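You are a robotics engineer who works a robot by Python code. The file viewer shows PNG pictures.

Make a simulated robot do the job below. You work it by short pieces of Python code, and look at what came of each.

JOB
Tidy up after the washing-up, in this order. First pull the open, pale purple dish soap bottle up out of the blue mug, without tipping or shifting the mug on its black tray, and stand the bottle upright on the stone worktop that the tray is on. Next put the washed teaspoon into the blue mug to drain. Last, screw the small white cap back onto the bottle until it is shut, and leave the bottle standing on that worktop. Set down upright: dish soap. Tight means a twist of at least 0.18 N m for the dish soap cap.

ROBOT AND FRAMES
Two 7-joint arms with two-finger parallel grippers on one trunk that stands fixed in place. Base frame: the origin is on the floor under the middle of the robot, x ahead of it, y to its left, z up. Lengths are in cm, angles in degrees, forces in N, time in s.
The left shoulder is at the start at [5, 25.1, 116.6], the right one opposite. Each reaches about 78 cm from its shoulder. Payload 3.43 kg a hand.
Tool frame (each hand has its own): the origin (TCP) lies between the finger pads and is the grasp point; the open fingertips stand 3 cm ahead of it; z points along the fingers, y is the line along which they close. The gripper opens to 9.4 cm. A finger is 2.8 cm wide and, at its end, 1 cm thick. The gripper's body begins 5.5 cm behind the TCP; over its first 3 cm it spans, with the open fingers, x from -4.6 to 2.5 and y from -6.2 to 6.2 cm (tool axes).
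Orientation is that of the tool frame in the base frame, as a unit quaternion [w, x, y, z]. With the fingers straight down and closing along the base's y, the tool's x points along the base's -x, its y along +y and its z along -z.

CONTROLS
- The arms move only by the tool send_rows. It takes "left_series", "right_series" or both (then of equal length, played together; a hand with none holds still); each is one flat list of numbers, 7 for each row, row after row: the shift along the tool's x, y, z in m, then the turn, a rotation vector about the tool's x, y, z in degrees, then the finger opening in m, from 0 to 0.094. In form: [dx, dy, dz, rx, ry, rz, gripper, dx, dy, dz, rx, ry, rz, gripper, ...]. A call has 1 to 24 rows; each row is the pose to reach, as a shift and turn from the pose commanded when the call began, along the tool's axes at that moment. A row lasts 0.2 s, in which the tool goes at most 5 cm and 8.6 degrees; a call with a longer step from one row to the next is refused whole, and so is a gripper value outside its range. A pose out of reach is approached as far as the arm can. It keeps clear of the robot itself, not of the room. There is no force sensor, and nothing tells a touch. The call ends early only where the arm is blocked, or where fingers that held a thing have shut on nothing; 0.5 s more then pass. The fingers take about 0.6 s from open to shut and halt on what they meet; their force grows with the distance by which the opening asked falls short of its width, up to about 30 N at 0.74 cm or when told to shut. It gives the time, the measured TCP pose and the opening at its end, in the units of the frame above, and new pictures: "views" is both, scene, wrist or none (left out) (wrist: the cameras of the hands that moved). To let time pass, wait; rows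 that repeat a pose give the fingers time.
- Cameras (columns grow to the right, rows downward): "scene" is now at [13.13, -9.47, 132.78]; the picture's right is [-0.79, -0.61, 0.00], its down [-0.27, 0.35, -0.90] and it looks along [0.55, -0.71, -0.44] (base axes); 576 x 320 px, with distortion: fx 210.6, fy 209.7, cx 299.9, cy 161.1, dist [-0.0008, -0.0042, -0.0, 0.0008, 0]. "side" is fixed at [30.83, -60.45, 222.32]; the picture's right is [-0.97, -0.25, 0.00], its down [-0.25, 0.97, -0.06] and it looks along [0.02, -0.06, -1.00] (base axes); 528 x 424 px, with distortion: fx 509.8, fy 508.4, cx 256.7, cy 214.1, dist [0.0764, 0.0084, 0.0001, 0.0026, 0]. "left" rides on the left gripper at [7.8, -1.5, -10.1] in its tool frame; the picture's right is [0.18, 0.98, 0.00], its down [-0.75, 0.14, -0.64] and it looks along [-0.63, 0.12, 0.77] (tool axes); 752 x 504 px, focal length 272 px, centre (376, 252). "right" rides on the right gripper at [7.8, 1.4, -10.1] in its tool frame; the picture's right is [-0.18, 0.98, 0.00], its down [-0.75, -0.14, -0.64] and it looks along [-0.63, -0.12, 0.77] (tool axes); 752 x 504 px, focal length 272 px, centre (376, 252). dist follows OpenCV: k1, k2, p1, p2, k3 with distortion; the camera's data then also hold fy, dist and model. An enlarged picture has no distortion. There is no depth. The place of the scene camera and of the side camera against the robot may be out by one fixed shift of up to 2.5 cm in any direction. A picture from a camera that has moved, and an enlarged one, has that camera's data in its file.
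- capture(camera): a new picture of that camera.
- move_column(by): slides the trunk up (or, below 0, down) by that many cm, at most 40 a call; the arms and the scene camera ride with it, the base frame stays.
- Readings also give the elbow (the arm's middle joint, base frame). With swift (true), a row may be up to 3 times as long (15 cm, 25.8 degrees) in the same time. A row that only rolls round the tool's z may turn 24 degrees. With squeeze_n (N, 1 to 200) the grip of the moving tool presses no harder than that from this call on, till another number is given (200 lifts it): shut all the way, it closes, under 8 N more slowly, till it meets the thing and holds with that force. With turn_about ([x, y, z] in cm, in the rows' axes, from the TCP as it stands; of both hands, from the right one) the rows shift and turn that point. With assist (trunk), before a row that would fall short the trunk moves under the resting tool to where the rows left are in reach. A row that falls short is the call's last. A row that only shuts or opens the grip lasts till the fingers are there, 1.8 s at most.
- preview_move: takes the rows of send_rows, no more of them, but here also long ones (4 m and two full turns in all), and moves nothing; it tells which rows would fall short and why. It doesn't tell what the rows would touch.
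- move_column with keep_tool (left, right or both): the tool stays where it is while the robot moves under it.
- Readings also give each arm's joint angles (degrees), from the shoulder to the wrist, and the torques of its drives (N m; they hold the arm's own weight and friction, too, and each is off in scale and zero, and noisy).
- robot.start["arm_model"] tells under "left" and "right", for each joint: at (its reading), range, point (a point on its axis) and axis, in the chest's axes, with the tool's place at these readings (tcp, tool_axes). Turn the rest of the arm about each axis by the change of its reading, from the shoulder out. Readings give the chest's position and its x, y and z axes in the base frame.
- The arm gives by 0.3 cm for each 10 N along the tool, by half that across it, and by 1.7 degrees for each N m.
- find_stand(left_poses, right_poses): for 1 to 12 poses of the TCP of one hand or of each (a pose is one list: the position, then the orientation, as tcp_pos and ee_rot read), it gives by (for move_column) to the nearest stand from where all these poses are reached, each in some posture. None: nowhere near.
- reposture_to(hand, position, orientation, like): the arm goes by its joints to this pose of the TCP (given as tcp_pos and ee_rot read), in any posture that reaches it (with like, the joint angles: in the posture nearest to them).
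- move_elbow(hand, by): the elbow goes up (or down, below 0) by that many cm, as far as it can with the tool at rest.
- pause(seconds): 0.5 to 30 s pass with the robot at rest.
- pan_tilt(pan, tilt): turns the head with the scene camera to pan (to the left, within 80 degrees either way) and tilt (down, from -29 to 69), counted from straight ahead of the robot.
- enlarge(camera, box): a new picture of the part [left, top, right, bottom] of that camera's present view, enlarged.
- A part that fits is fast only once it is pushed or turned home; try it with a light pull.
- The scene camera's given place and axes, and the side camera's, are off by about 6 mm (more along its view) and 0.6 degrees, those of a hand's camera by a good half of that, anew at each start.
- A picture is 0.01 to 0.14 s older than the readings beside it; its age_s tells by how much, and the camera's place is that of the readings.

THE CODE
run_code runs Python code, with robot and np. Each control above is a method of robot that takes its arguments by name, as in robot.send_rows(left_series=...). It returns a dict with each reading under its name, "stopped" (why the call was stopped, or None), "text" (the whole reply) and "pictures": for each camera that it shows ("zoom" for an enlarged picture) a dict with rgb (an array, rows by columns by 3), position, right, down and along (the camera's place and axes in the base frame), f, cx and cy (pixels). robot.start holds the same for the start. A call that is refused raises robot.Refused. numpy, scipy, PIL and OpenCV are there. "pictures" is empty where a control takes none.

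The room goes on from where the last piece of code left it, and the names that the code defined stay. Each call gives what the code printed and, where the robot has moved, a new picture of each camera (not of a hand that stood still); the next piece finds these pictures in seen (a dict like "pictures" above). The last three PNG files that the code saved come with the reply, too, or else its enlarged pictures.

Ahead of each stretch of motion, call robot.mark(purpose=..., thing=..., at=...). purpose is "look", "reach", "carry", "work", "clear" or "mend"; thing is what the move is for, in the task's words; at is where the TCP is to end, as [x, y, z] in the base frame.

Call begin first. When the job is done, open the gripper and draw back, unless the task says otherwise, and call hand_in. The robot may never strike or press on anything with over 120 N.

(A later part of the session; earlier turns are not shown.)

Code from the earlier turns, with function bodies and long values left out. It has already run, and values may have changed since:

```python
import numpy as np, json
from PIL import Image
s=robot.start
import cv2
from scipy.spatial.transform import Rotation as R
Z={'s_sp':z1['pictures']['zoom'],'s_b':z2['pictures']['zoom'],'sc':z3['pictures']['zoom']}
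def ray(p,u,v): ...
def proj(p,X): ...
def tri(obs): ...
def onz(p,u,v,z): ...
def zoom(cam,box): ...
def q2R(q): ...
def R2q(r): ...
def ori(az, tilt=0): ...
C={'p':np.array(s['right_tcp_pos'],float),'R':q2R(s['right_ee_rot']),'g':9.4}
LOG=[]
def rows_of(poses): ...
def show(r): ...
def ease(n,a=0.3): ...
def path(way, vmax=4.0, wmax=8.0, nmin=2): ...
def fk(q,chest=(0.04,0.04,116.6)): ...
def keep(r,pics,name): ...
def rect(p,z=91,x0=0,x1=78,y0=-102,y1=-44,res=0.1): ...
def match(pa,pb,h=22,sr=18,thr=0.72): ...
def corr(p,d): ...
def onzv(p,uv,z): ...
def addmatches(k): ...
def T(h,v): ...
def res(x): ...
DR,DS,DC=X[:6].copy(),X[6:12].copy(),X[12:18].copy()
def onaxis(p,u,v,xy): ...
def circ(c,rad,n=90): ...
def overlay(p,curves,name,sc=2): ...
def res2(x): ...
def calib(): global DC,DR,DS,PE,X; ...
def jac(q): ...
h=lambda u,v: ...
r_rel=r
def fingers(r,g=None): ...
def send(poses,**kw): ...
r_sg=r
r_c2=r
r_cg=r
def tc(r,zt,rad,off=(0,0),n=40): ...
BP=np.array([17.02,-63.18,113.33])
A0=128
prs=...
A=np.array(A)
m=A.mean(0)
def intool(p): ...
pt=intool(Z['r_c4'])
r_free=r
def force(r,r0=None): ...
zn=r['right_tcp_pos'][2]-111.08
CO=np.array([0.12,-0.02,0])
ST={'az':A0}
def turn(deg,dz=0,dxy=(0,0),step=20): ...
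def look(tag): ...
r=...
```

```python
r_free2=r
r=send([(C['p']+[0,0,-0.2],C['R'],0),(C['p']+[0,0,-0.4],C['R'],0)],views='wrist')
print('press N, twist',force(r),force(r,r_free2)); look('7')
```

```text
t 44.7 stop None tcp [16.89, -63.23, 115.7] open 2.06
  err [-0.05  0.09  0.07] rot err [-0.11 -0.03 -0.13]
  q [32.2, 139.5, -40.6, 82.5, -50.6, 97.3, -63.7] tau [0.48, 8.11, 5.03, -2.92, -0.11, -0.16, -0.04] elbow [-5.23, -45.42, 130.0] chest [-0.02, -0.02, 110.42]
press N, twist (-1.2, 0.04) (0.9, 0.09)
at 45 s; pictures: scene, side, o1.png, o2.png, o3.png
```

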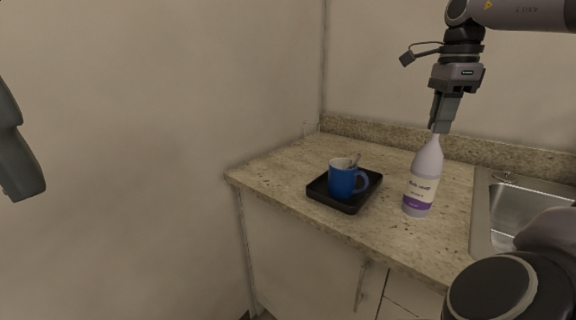

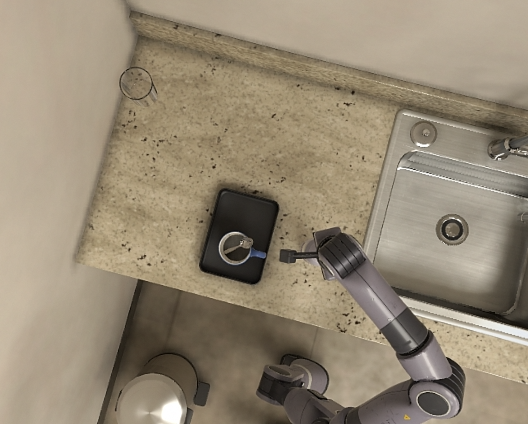

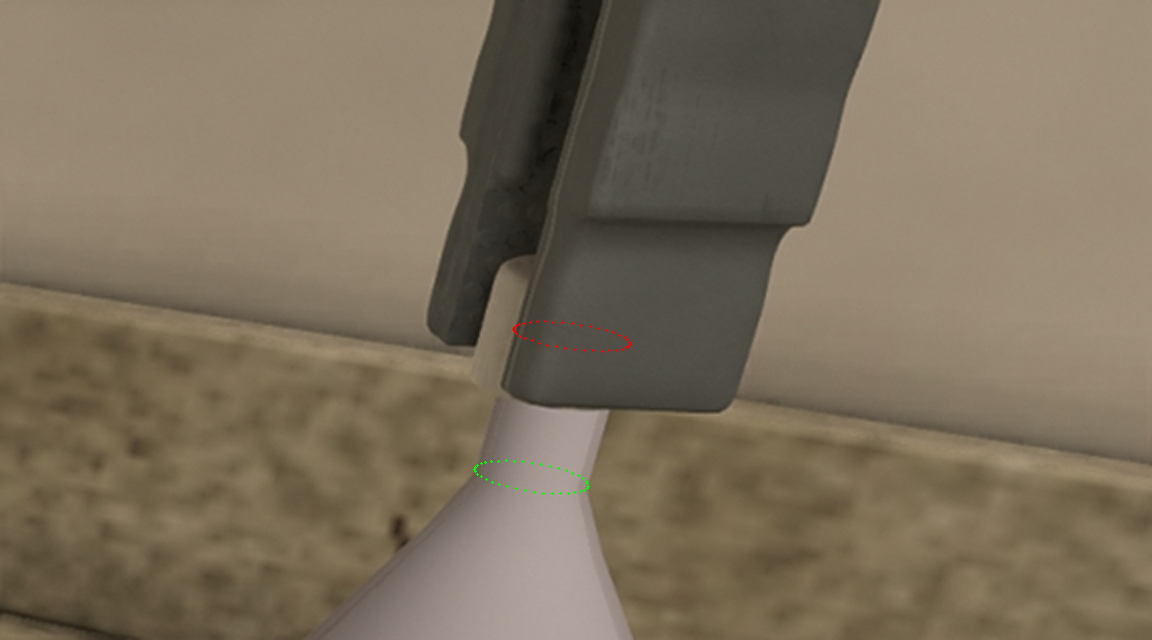

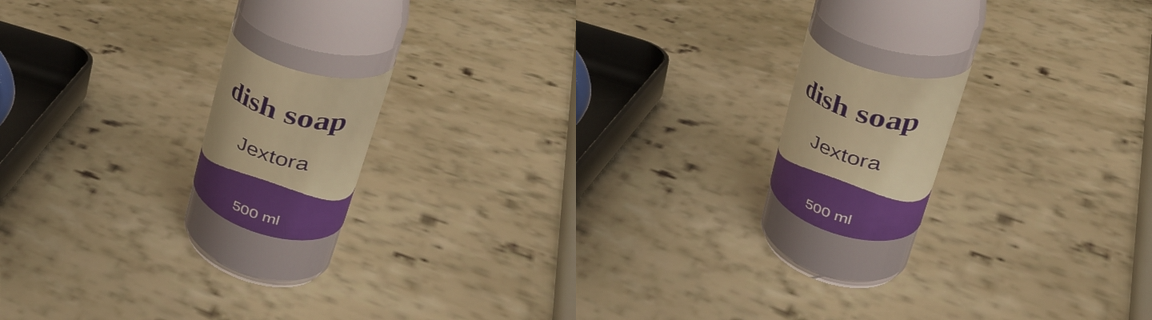

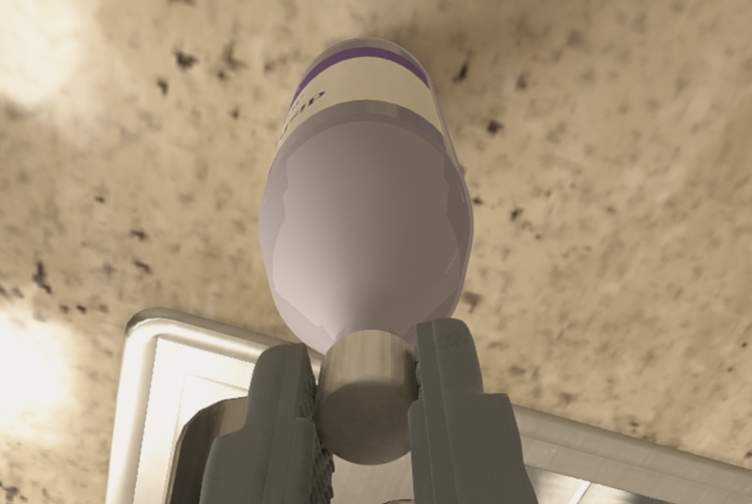

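```python
r=send(turn(-105,-0.45),views='wrist'); ST['az']+=105
print('press N, twist',force(r))
for i in range(3):
    if force(r)[0]>6: break
    r=send([(C['p']+[0,0,-0.18],C['R'],0),(C['p']+[0,0,-0.35],C['R'],0)])
    print('press N, twist',force(r))
print([l for l in r['text'].split('\n') if 'allow' in l])
look('8')
```

```text
t 46.2 stop None tcp [17.03, -63.24, 115.39] open 2.06
  err [-0.1   0.08  0.21] rot err [ 0.42 -0.18  0.03]
  q [44.4, 128.3, -33.9, 83.6, -64.8, 108.6, -160.1] tau [-0.12, 6.75, 5.26, -1.65, 0.09, -0.21, -0.05] elbow [-6.22, -49.23, 124.45] chest [0.0, 0.06, 110.59]
press N, twist (2.3, 0.03)
t 46.9 stop None tcp [16.92, -63.16, 115.35] open 2.06
  err [-0.21  0.16  0.52] rot err [ 0.21 -0.09 -0.08]
  q [44.7, 128.3, -34.1, 83.6, -64.8, 108.5, -160.2] tau [-0.93, 5.24, 2.98, -0.71, -0.03, -0.11, -0.04] elbow [-6.3, -49.22, 124.25] chest [-0.08, 0.08, 110.57]
press N, twist (9.9, 0.04)
["right joints allow a turn about the tool's z of: [340.0, -10.0]"]
at 47 s; pictures: scene, right, side, o1.png, o2.png, o3.png
```

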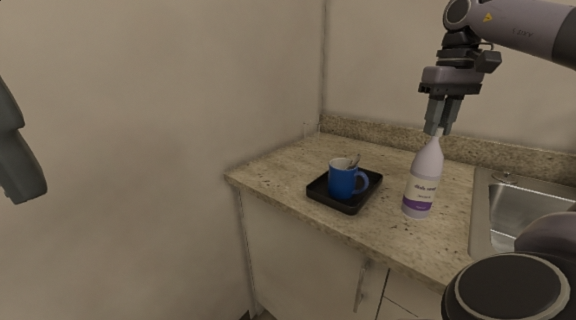

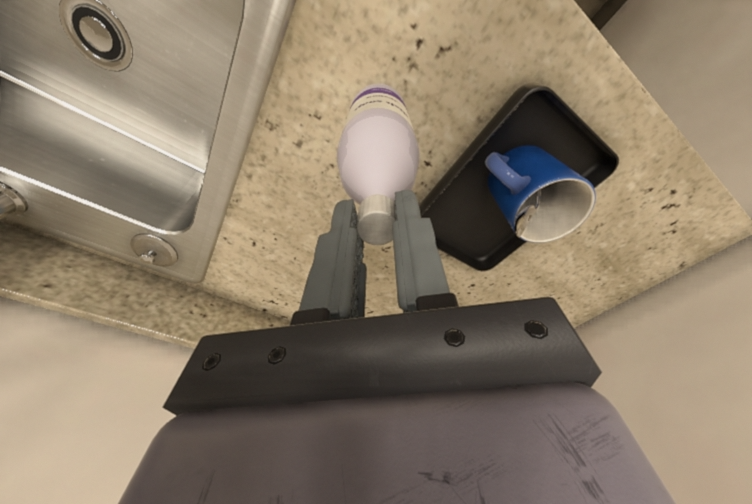

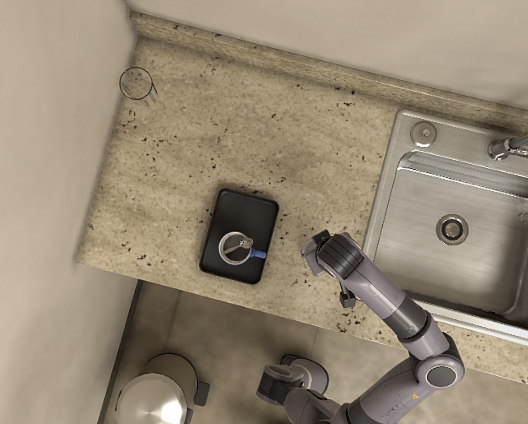

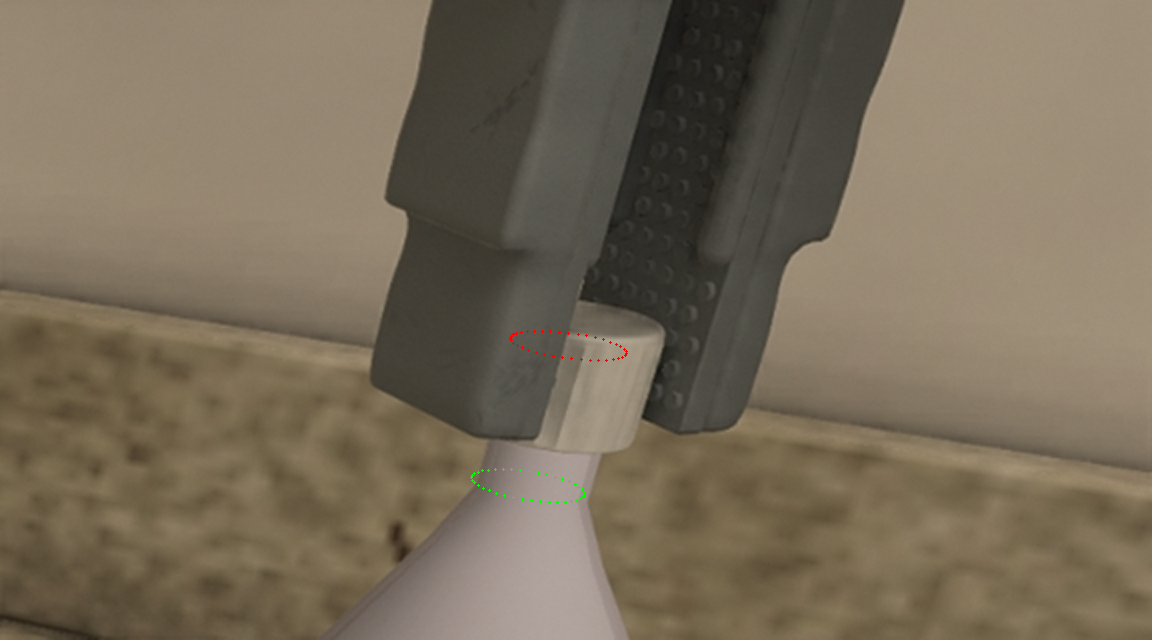

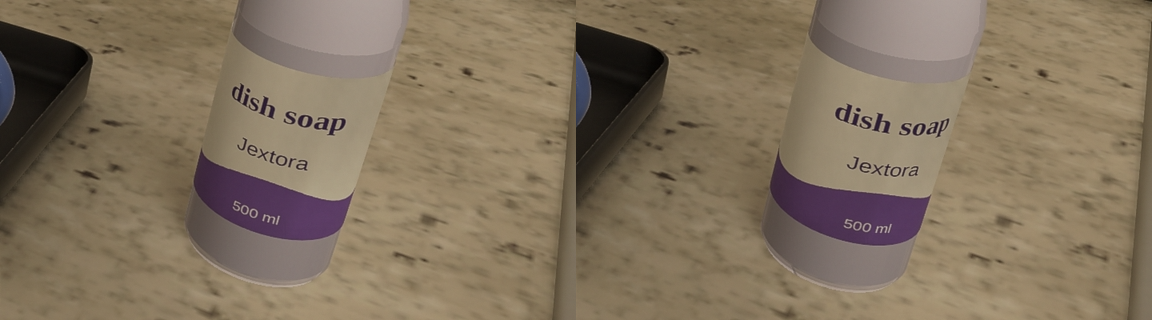

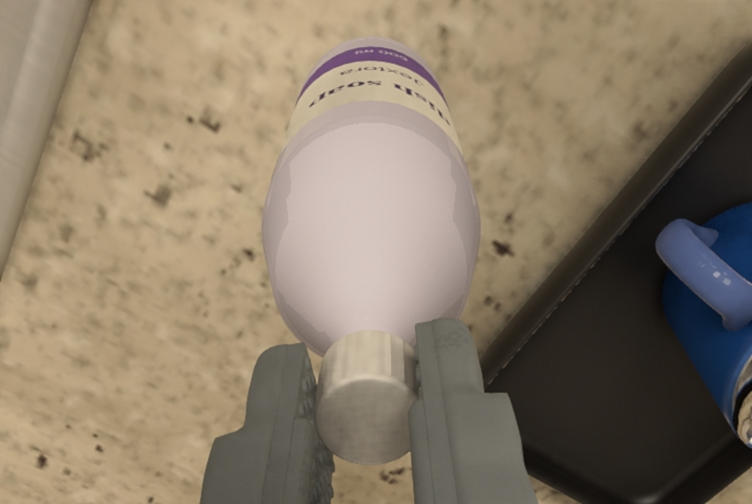

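```python
def unwrap(p,c=None):
    c=BP[:2] if c is None else c
    a=np.radians(np.arange(30,160,0.5)); z=np.arange(103.6,93,-0.05); Aa,Zz=np.meshgrid(a,z)
    uv=proj(corr(p,DC),np.stack([c[0]+3.24*np.cos(Aa),c[1]+3.24*np.sin(Aa),Zz],-1)).astype(np.float32)
    return cv2.remap(p['rgb'],uv[...,0],uv[...,1],cv2.INTER_LINEAR)
U0=unwrap(Z['sc_l0'])
def bangle(p):
    g=lambda u:cv2.cvtColor(u,cv2.COLOR_RGB2GRAY).astype(np.float32)
    u=g(unwrap(p)); u0=g(U0); out=[]
    for j in (30,90,150):
        m_=cv2.matchTemplate(u,u0[35:125,j:j+70],cv2.TM_CCOEFF_NORMED); _,mx,_,(a,b)=cv2.minMaxLoc(m_); out.append(((a-j)*0.5,b-35,round(mx,2)))
    return out
print(bangle(Z['sc_l8']))
r=send([(C['p']+[0,0,-0.12],C['R'],0)]+[(p+[0,0,-0.12],q,g) for p,q,g in turn(120,-0.1)],views='wrist'); ST['az']-=120
print('press N, twist',force(r,r_free2)); look('9'); print(bangle(Z['sc_l9']))
```

```text
[(28.0, 3, 0.95), (28.0, 4, 0.94), (17.0, 4, 0.57)]
t 48.8 stop None tcp [16.9, -62.93, 115.12] open 2.06
  err [-0.02  0.37  0.51] rot err [ 0.    0.   -0.33]
  q [33.4, 138.9, -41.3, 83.9, -51.3, 96.8, -47.9] tau [-1.02, 5.69, 3.23, -1.44, -0.17, -0.75, 0.0] elbow [-5.35, -45.54, 129.46] chest [-0.1, 0.08, 110.56]
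press N, twist (9.0, 0.13)
[(27.0, 3, 0.95), (27.0, 3, 0.94), (16.0, 3, 0.55)]
at 49 s; pictures: scene, right, side, o1.png, o2.png, o3.png
```

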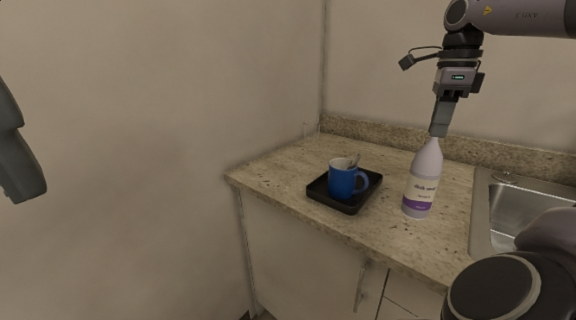

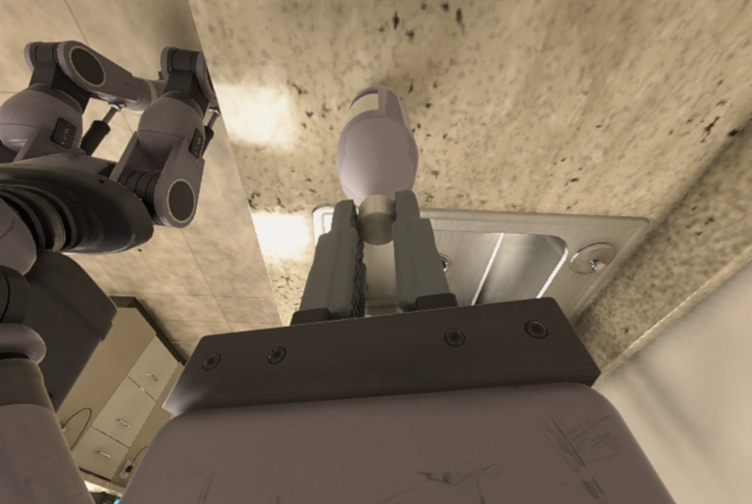

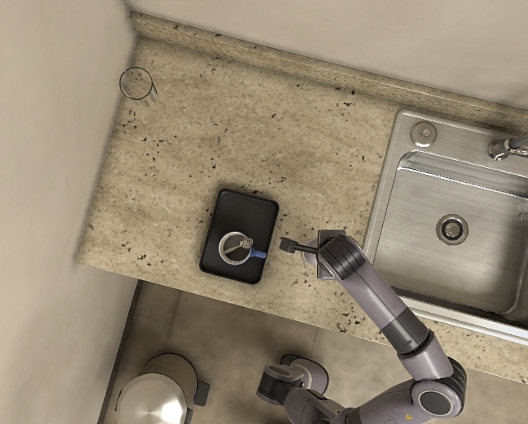

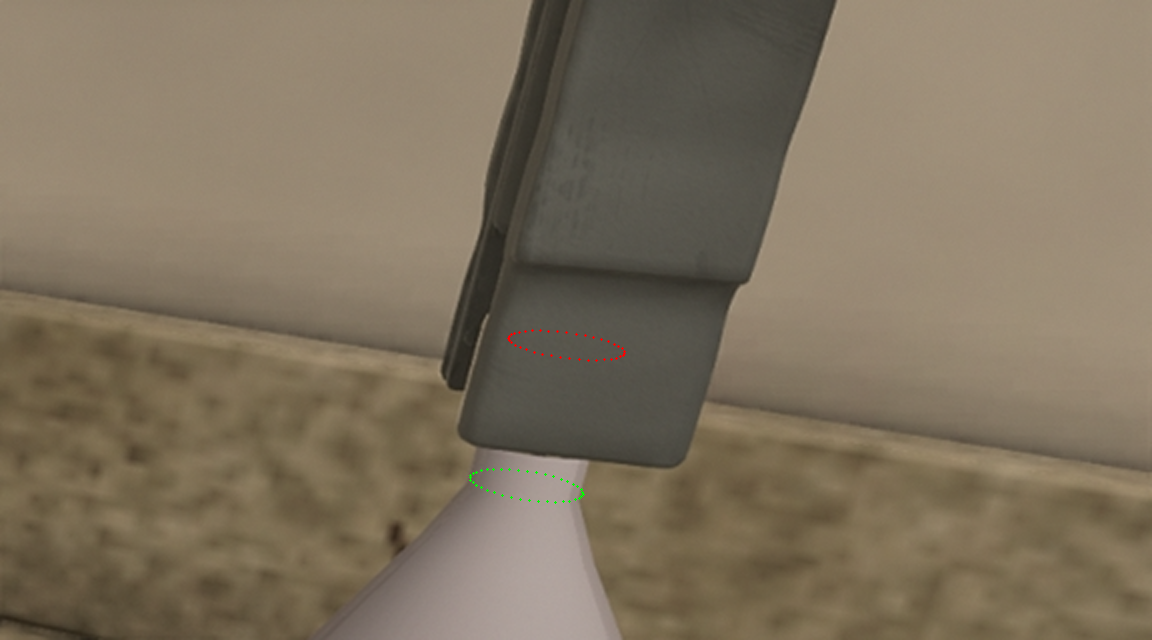

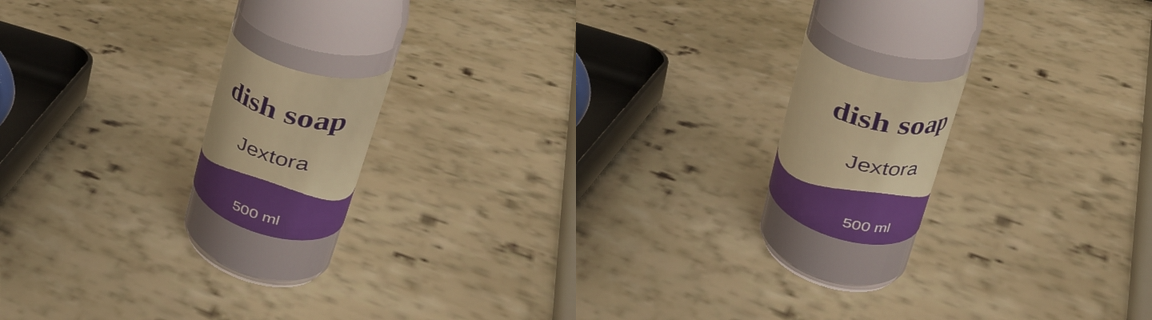

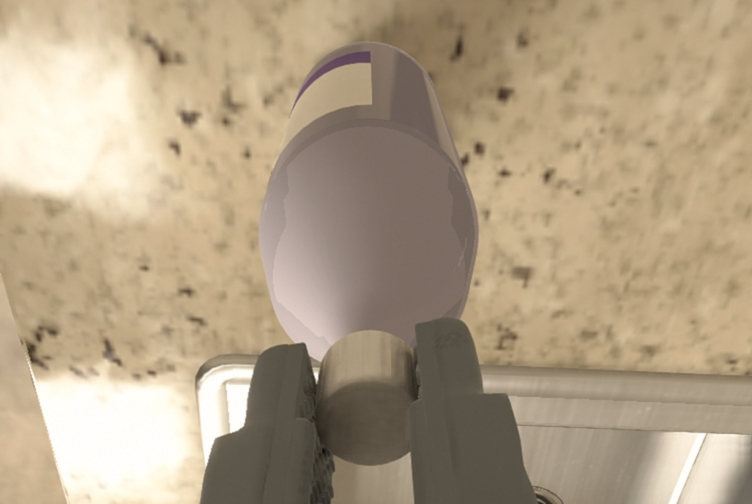

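```python
def wrench(r,r0):
    J=jac(r['right_joint angles']); d=np.array(r['right_joint torques'])-r0['right_joint torques']
    w=1/np.array([.5,.5,.4,.3,.08,.08,.05]); A_=np.vstack([J*w[:,None],np.diag([1/10,1/10,1/50,1/.3,1/.3,1/1])])
    return np.linalg.lstsq(A_,np.r_[d*w,np.zeros(6)],rcond=None)[0].round(2)
print('wrench by hand',wrench(r,r_free2))
r=send(turn(110,-0.25,(-0.08,0.2)),views='wrist'); ST['az']-=110
print('press N, twist',force(r,r_free2),wrench(r,r_free2)); look('10'); print(bangle(Z['sc_l10']))
print([l for l in r['text'].split('\n') if 'allow' in l])
```

```text
wrench by hand [ 2.64 -1.67 -9.48 -0.07  0.05 -0.13]
t 50.4 stop None tcp [16.86, -62.67, 114.98] open 2.06
  err [-0.09  0.26  0.62] rot err [ 0.5   0.13 -0.35]
  q [34.8, 138.7, -41.0, 84.9, -52.0, 97.0, 62.9] tau [-1.75, 4.64, 1.79, -1.07, -0.35, 0.39, 0.0] elbow [-6.05, -45.82, 128.97] chest [0.08, 0.18, 110.54]
press N, twist (13.2, 0.13) [ -1.21  -0.79 -12.41   0.23   0.31  -0.13]
[(28.0, 3, 0.96), (28.0, 4, 0.94), (17.5, 4, 0.59)]
["right joints allow a turn about the tool's z of: [110.0, -240.0]"]
at 50 s; pictures: scene, right, side, o1.png, o2.png, o3.png
```

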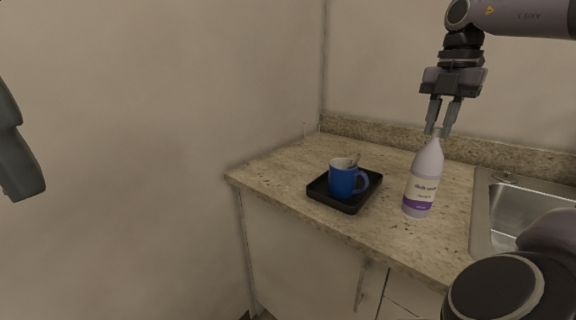

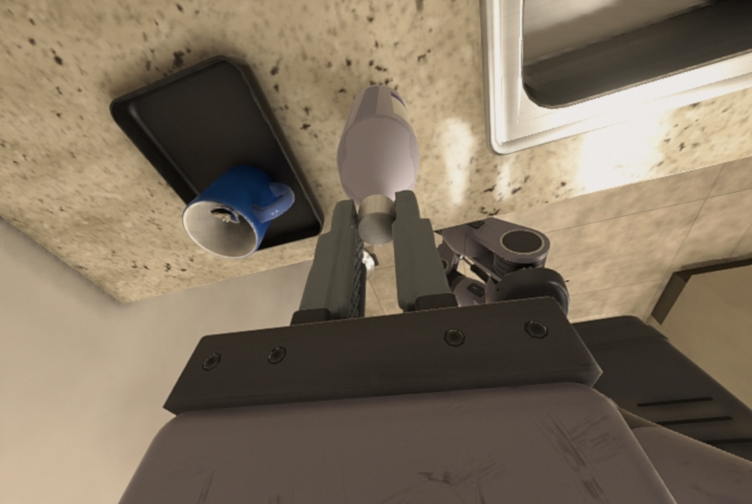

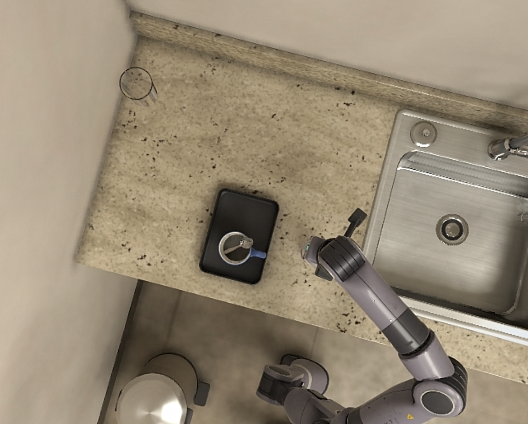

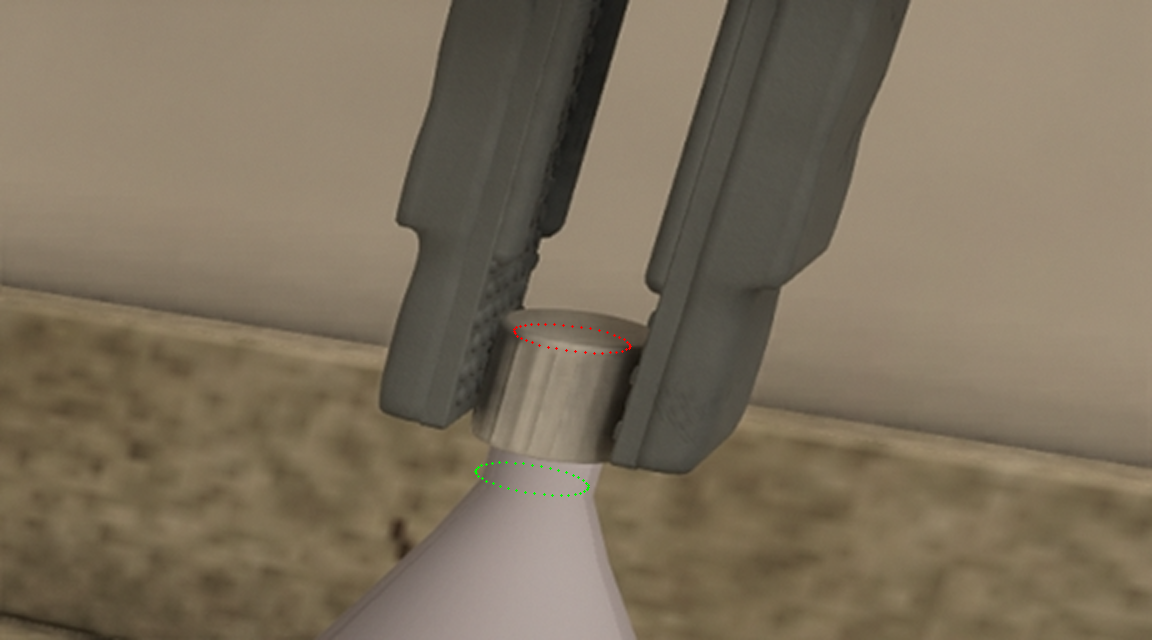

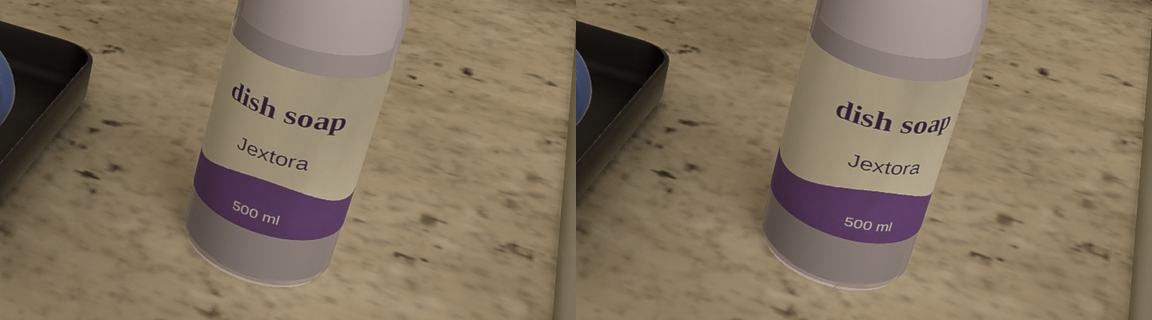

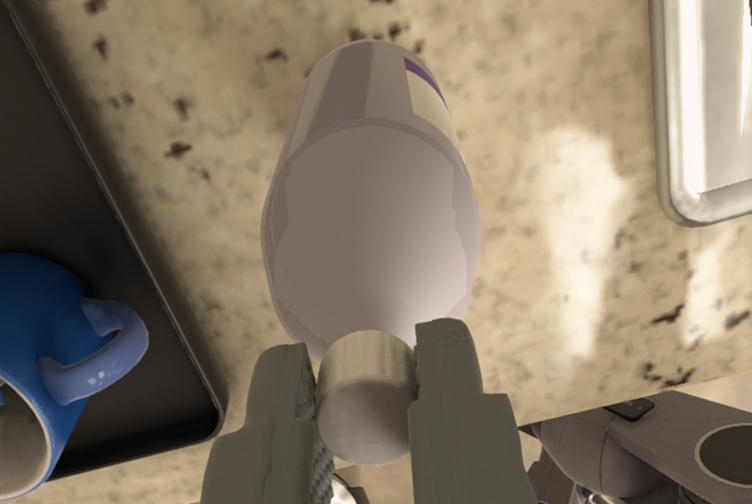

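```python
tq=[l['right_joint torques'][6] for l in LOG[:LOG.index(r_free)+1]] if False else [l['right_joint torques'][6] for l in LOG if l['t']<=r_free['t']]
print('joint 7 baseline',np.mean(tq).round(3),np.std(tq).round(3))
Z['rib0']=zoom('right',[335,185,425,250])
r=send(turn(50,-0.28,(0.06,-0.1),step=17),views='wrist'); ST['az']-=50
print('press N, twist',force(r,r_free2),wrench(r,r_free2)); look('11'); b=bangle(Z['sc_l11']); print(b)
Z['rib1']=zoom('right',[335,185,425,250])
if r['right_joint torques'][6]<0.13 and b[0][0]>22:
    r=send(turn(48,-0.08,step=12),views='wrist'); ST['az']-=48
    print('press N, twist',force(r,r_free2),wrench(r,r_free2)); look('12'); print(bangle(Z['sc_l12']))
    Z['rib2']=zoom('right',[335,185,425,250])
print([l for l in r['text'].split('\n') if 'allow' in l])
```

```text
joint 7 baseline -0.069 0.037
t 51.5 stop None tcp [17.16, -62.87, 114.99] open 2.06
  err [0.05 0.2  0.91] rot err [ 0.25 -0.04 -0.61]
  q [34.7, 137.8, -40.5, 84.6, -52.9, 97.3, 113.2] tau [-2.85, 2.54, 0.55, -0.17, 0.02, 0.01, 0.03] elbow [-6.0, -46.54, 128.73] chest [-0.03, 0.11, 110.59]
press N, twist (19.1, 0.16) [  0.93  -0.98 -18.28   0.35   0.22  -0.16]
[(3.0, 3, 0.97), (3.0, 4, 0.96), (3.5, 4, 0.96)]
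["right joints allow a turn about the tool's z of: [60.0, -290.0]"]
at 51 s; pictures: scene, right, side, o1.png, o2.png, o3.png
```

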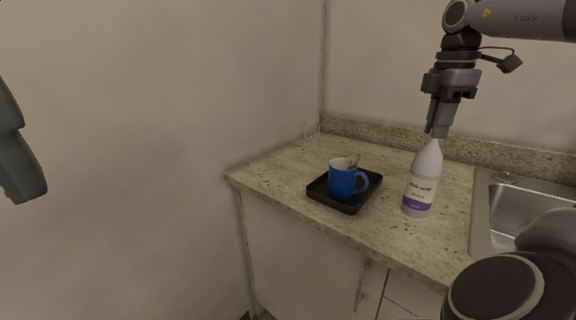

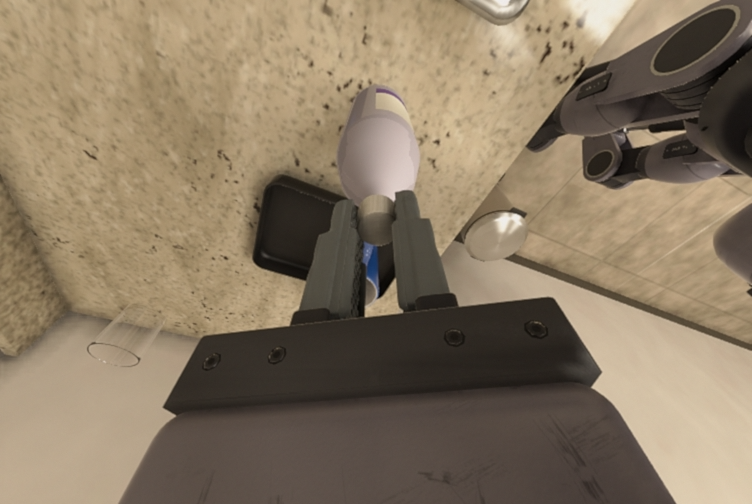

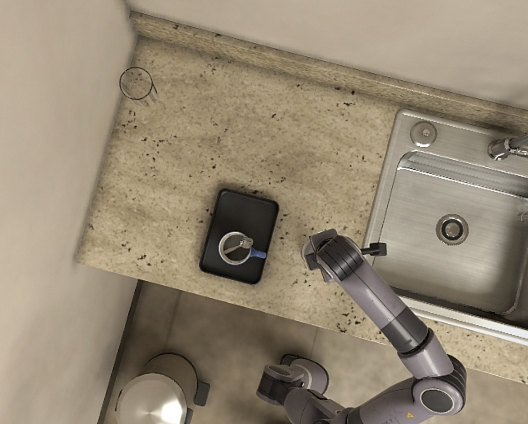

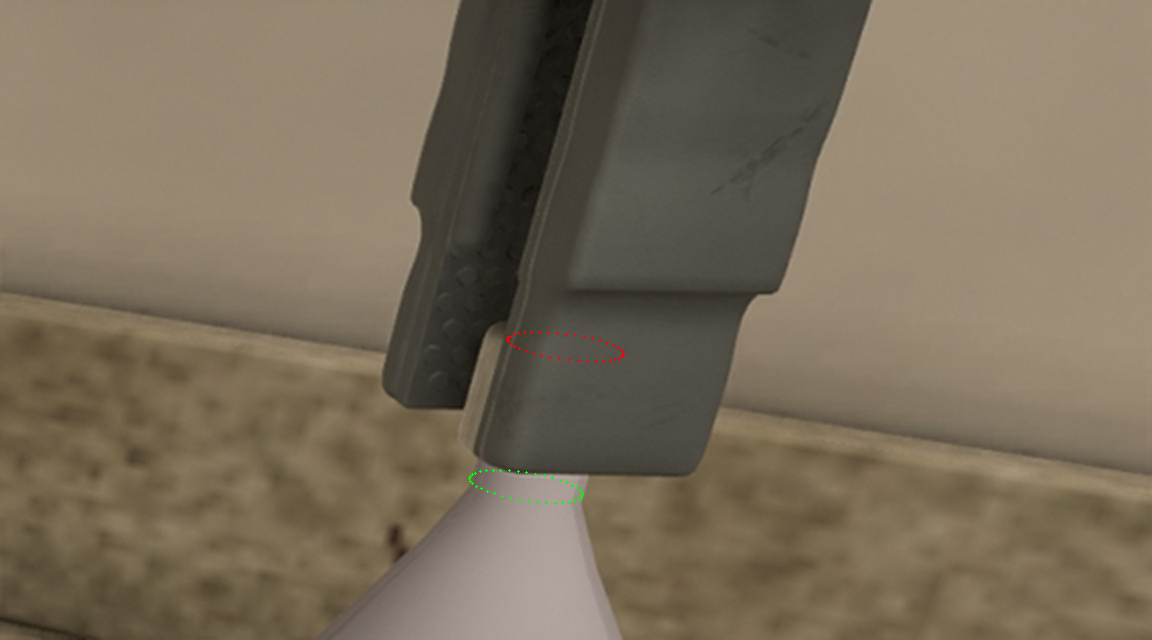

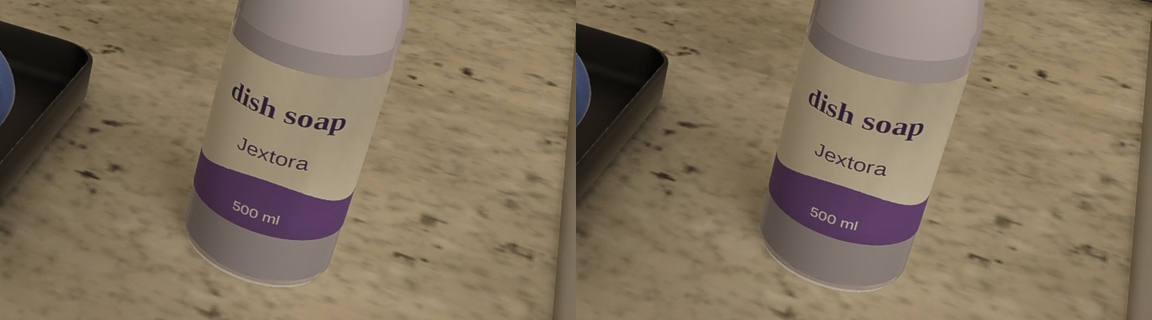

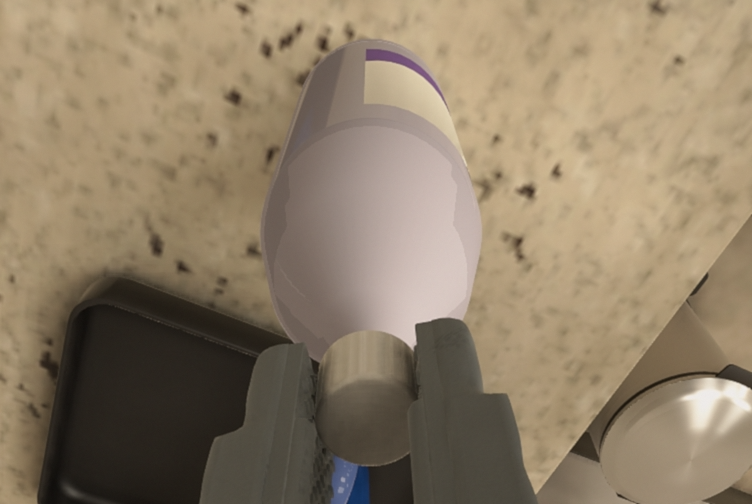

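```python
Z['lab1']=zoom('right',[335,78,425,138])
d=np.array([0,-0.08,-0.6])
r=send([(C['p']+d/2,C['R'],0),(C['p']+d,C['R'],0)]+[(p+d,q,g) for p,q,g in turn(24,0,step=8)],views='wrist'); ST['az']-=24
print('press N, twist',force(r,r_free2),wrench(r,r_free2),'twist vs baseline',round(r['right_joint torques'][6]+0.069,2)); look('13'); print(bangle(Z['sc_l13']))
Z['rib3']=zoom('right',[335,185,425,250]); Z['lab3']=zoom('right',[335,78,425,138])
Image.fromarray(np.vstack([np.hstack([Z['rib1']['rgb'],Z['rib3']['rgb']]),np.hstack([Z['lab1']['rgb'],Z['lab3']['rgb']])])).save('o3.png')
```

```text
t 52.8 stop None tcp [17.01, -62.87, 115.0] open 2.06
  err [-0.12  0.32  1.52] rot err [ 1.05 -0.26 -0.52]
  q [34.3, 138.6, -41.3, 85.0, -52.4, 96.0, 136.8] tau [-3.98, -0.16, -2.56, 1.98, 0.22, -0.07, 0.21] elbow [-5.84, -45.74, 129.24] chest [-0.1, 0.16, 110.63]
press N, twist (30.1, 0.34) [  0.5   -0.06 -29.9    0.25  -0.04  -0.35] twist vs baseline 0.28
[(-11.0, 2, 0.81), (-11.5, 3, 0.93), (-11.5, 3, 0.94)]
at 53 s; pictures: scene, right, side, o1.png, o2.png, o3.png
```

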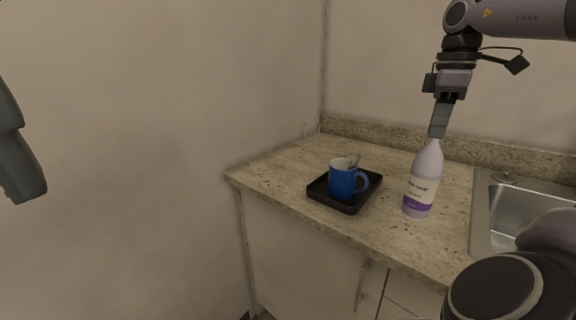

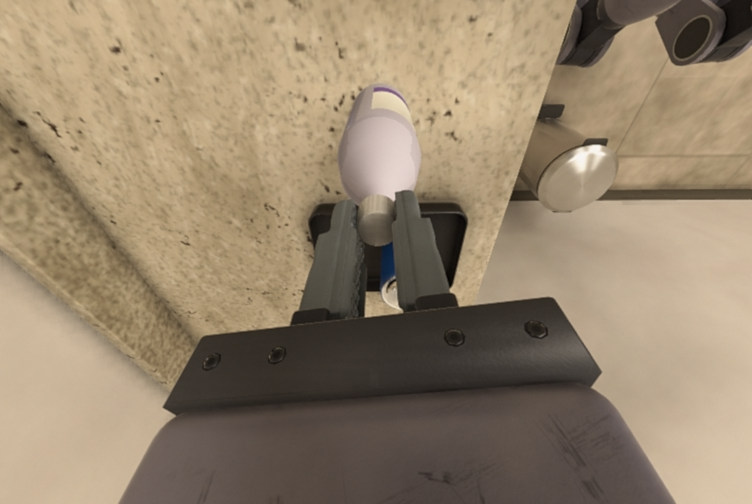

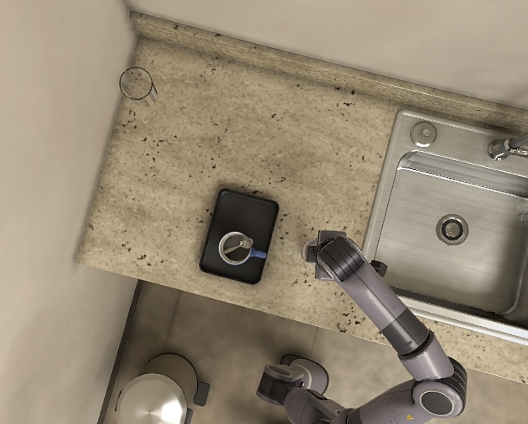

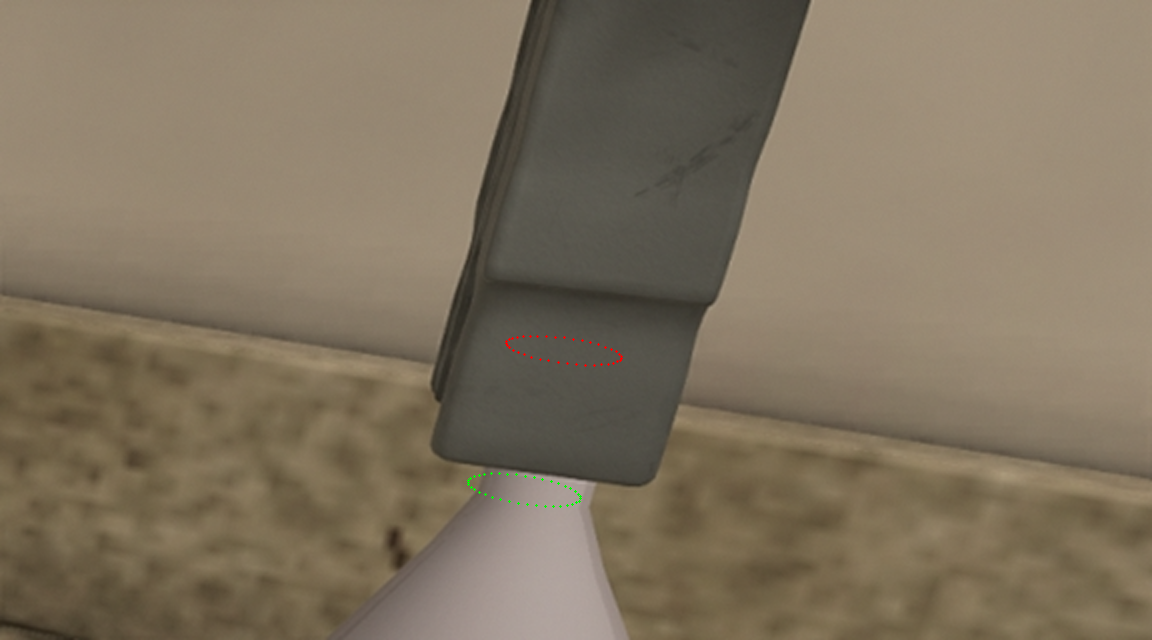

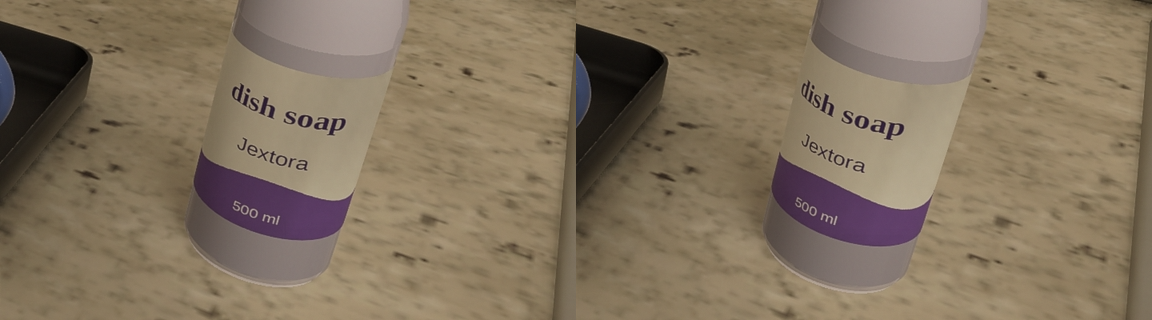

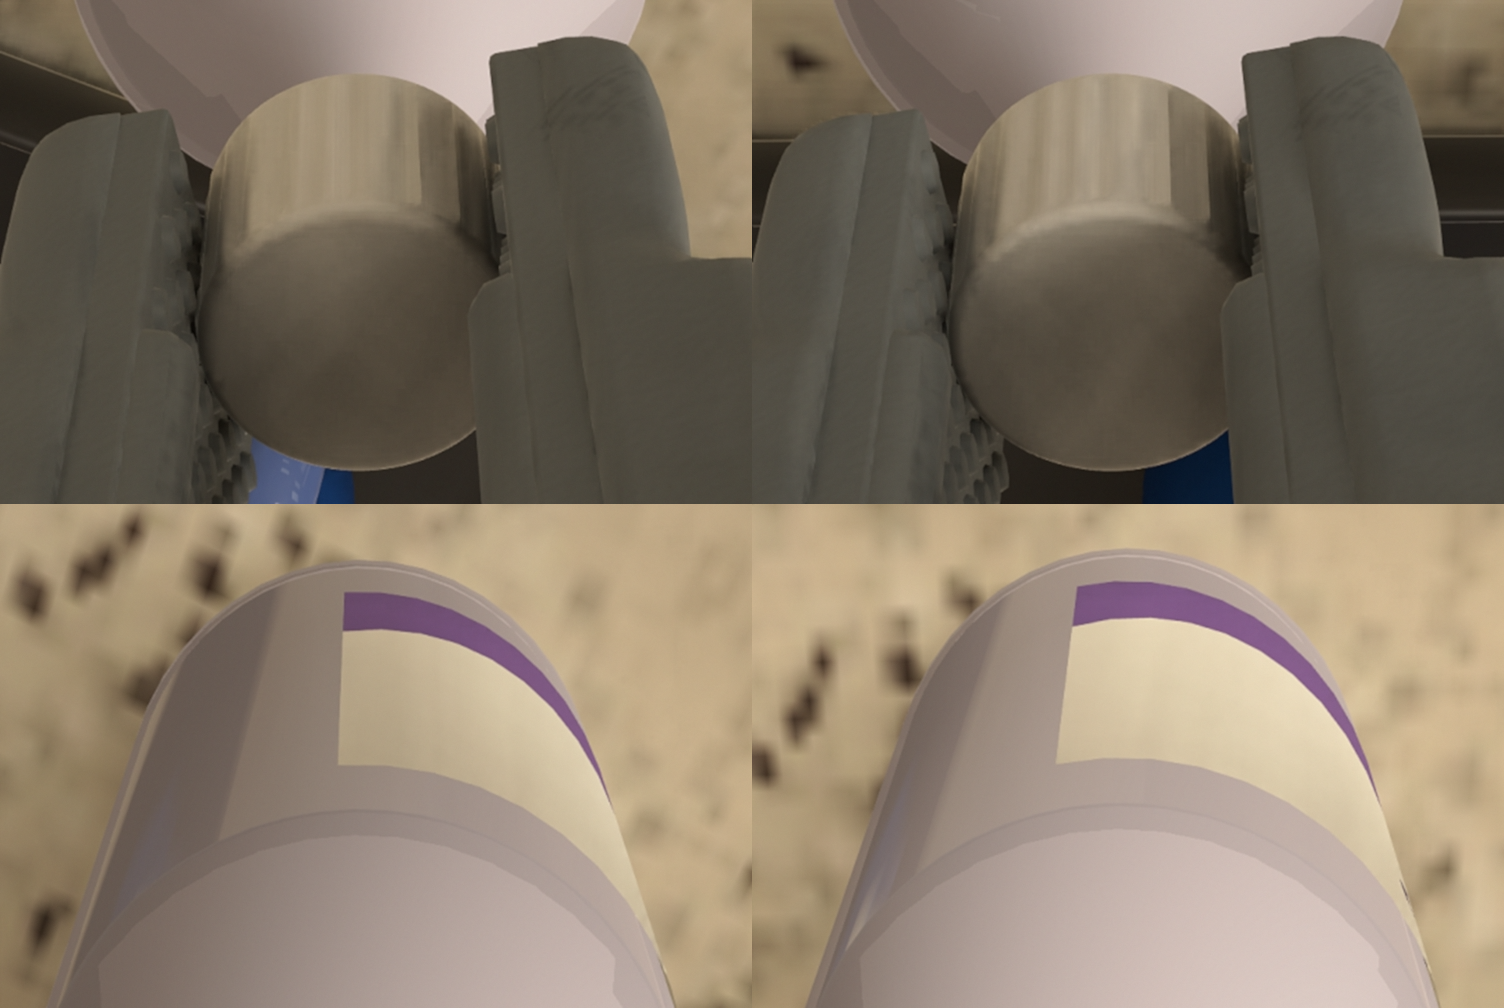

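```python
d=np.array([0.03,-0.08,-0.6]); tilt=C['R'].apply([-0.95,0.23,0]); Rc=R.from_rotvec(np.radians(tilt)); Rh=R.from_rotvec(np.radians(tilt/2))
r=send([(C['p']+d/2,Rh*C['R'],0),(C['p']+d,Rc*C['R'],0)]+[(p+d,Rc*q,g) for p,q,g in turn(18,0,step=6)],views='wrist'); ST['az']-=18
print('press N, twist',force(r,r_free2),wrench(r,r_free2),'twist vs baseline',round(r['right_joint torques'][6]+0.069,2)); look('14'); print(bangle(Z['sc_l14']))
Z['rib4']=zoom('right',[335,185,425,250]); Z['lab4']=zoom('right',[335,78,425,138])
Image.fromarray(np.vstack([np.hstack([Z['rib3']['rgb'],Z['rib4']['rgb']]),np.hstack([Z['lab3']['rgb'],Z['lab4']['rgb']])])).save('o3.png')
```

```text
t 54.2 stop None tcp [17.12, -62.85, 114.62] open 2.05
  err [-0.05  0.46  1.74] rot err [ 0.91 -0.97 -0.51]
  q [31.2, 140.6, -43.4, 84.7, -48.6, 93.4, 152.4] tau [-4.37, -1.25, -3.21, 2.07, 0.0, 0.0, 0.14] elbow [-5.35, -45.18, 130.2] chest [-0.12, 0.2, 110.62]
press N, twist (31.7, 0.27) [ -0.67  -2.16 -31.45   0.54  -0.08  -0.28] twist vs baseline 0.21
[(2.0, 4, 0.6), (-19.5, 4, 0.94), (-19.5, 4, 0.96)]
at 54 s; pictures: scene, right, side, o1.png, o2.png, o3.png
```

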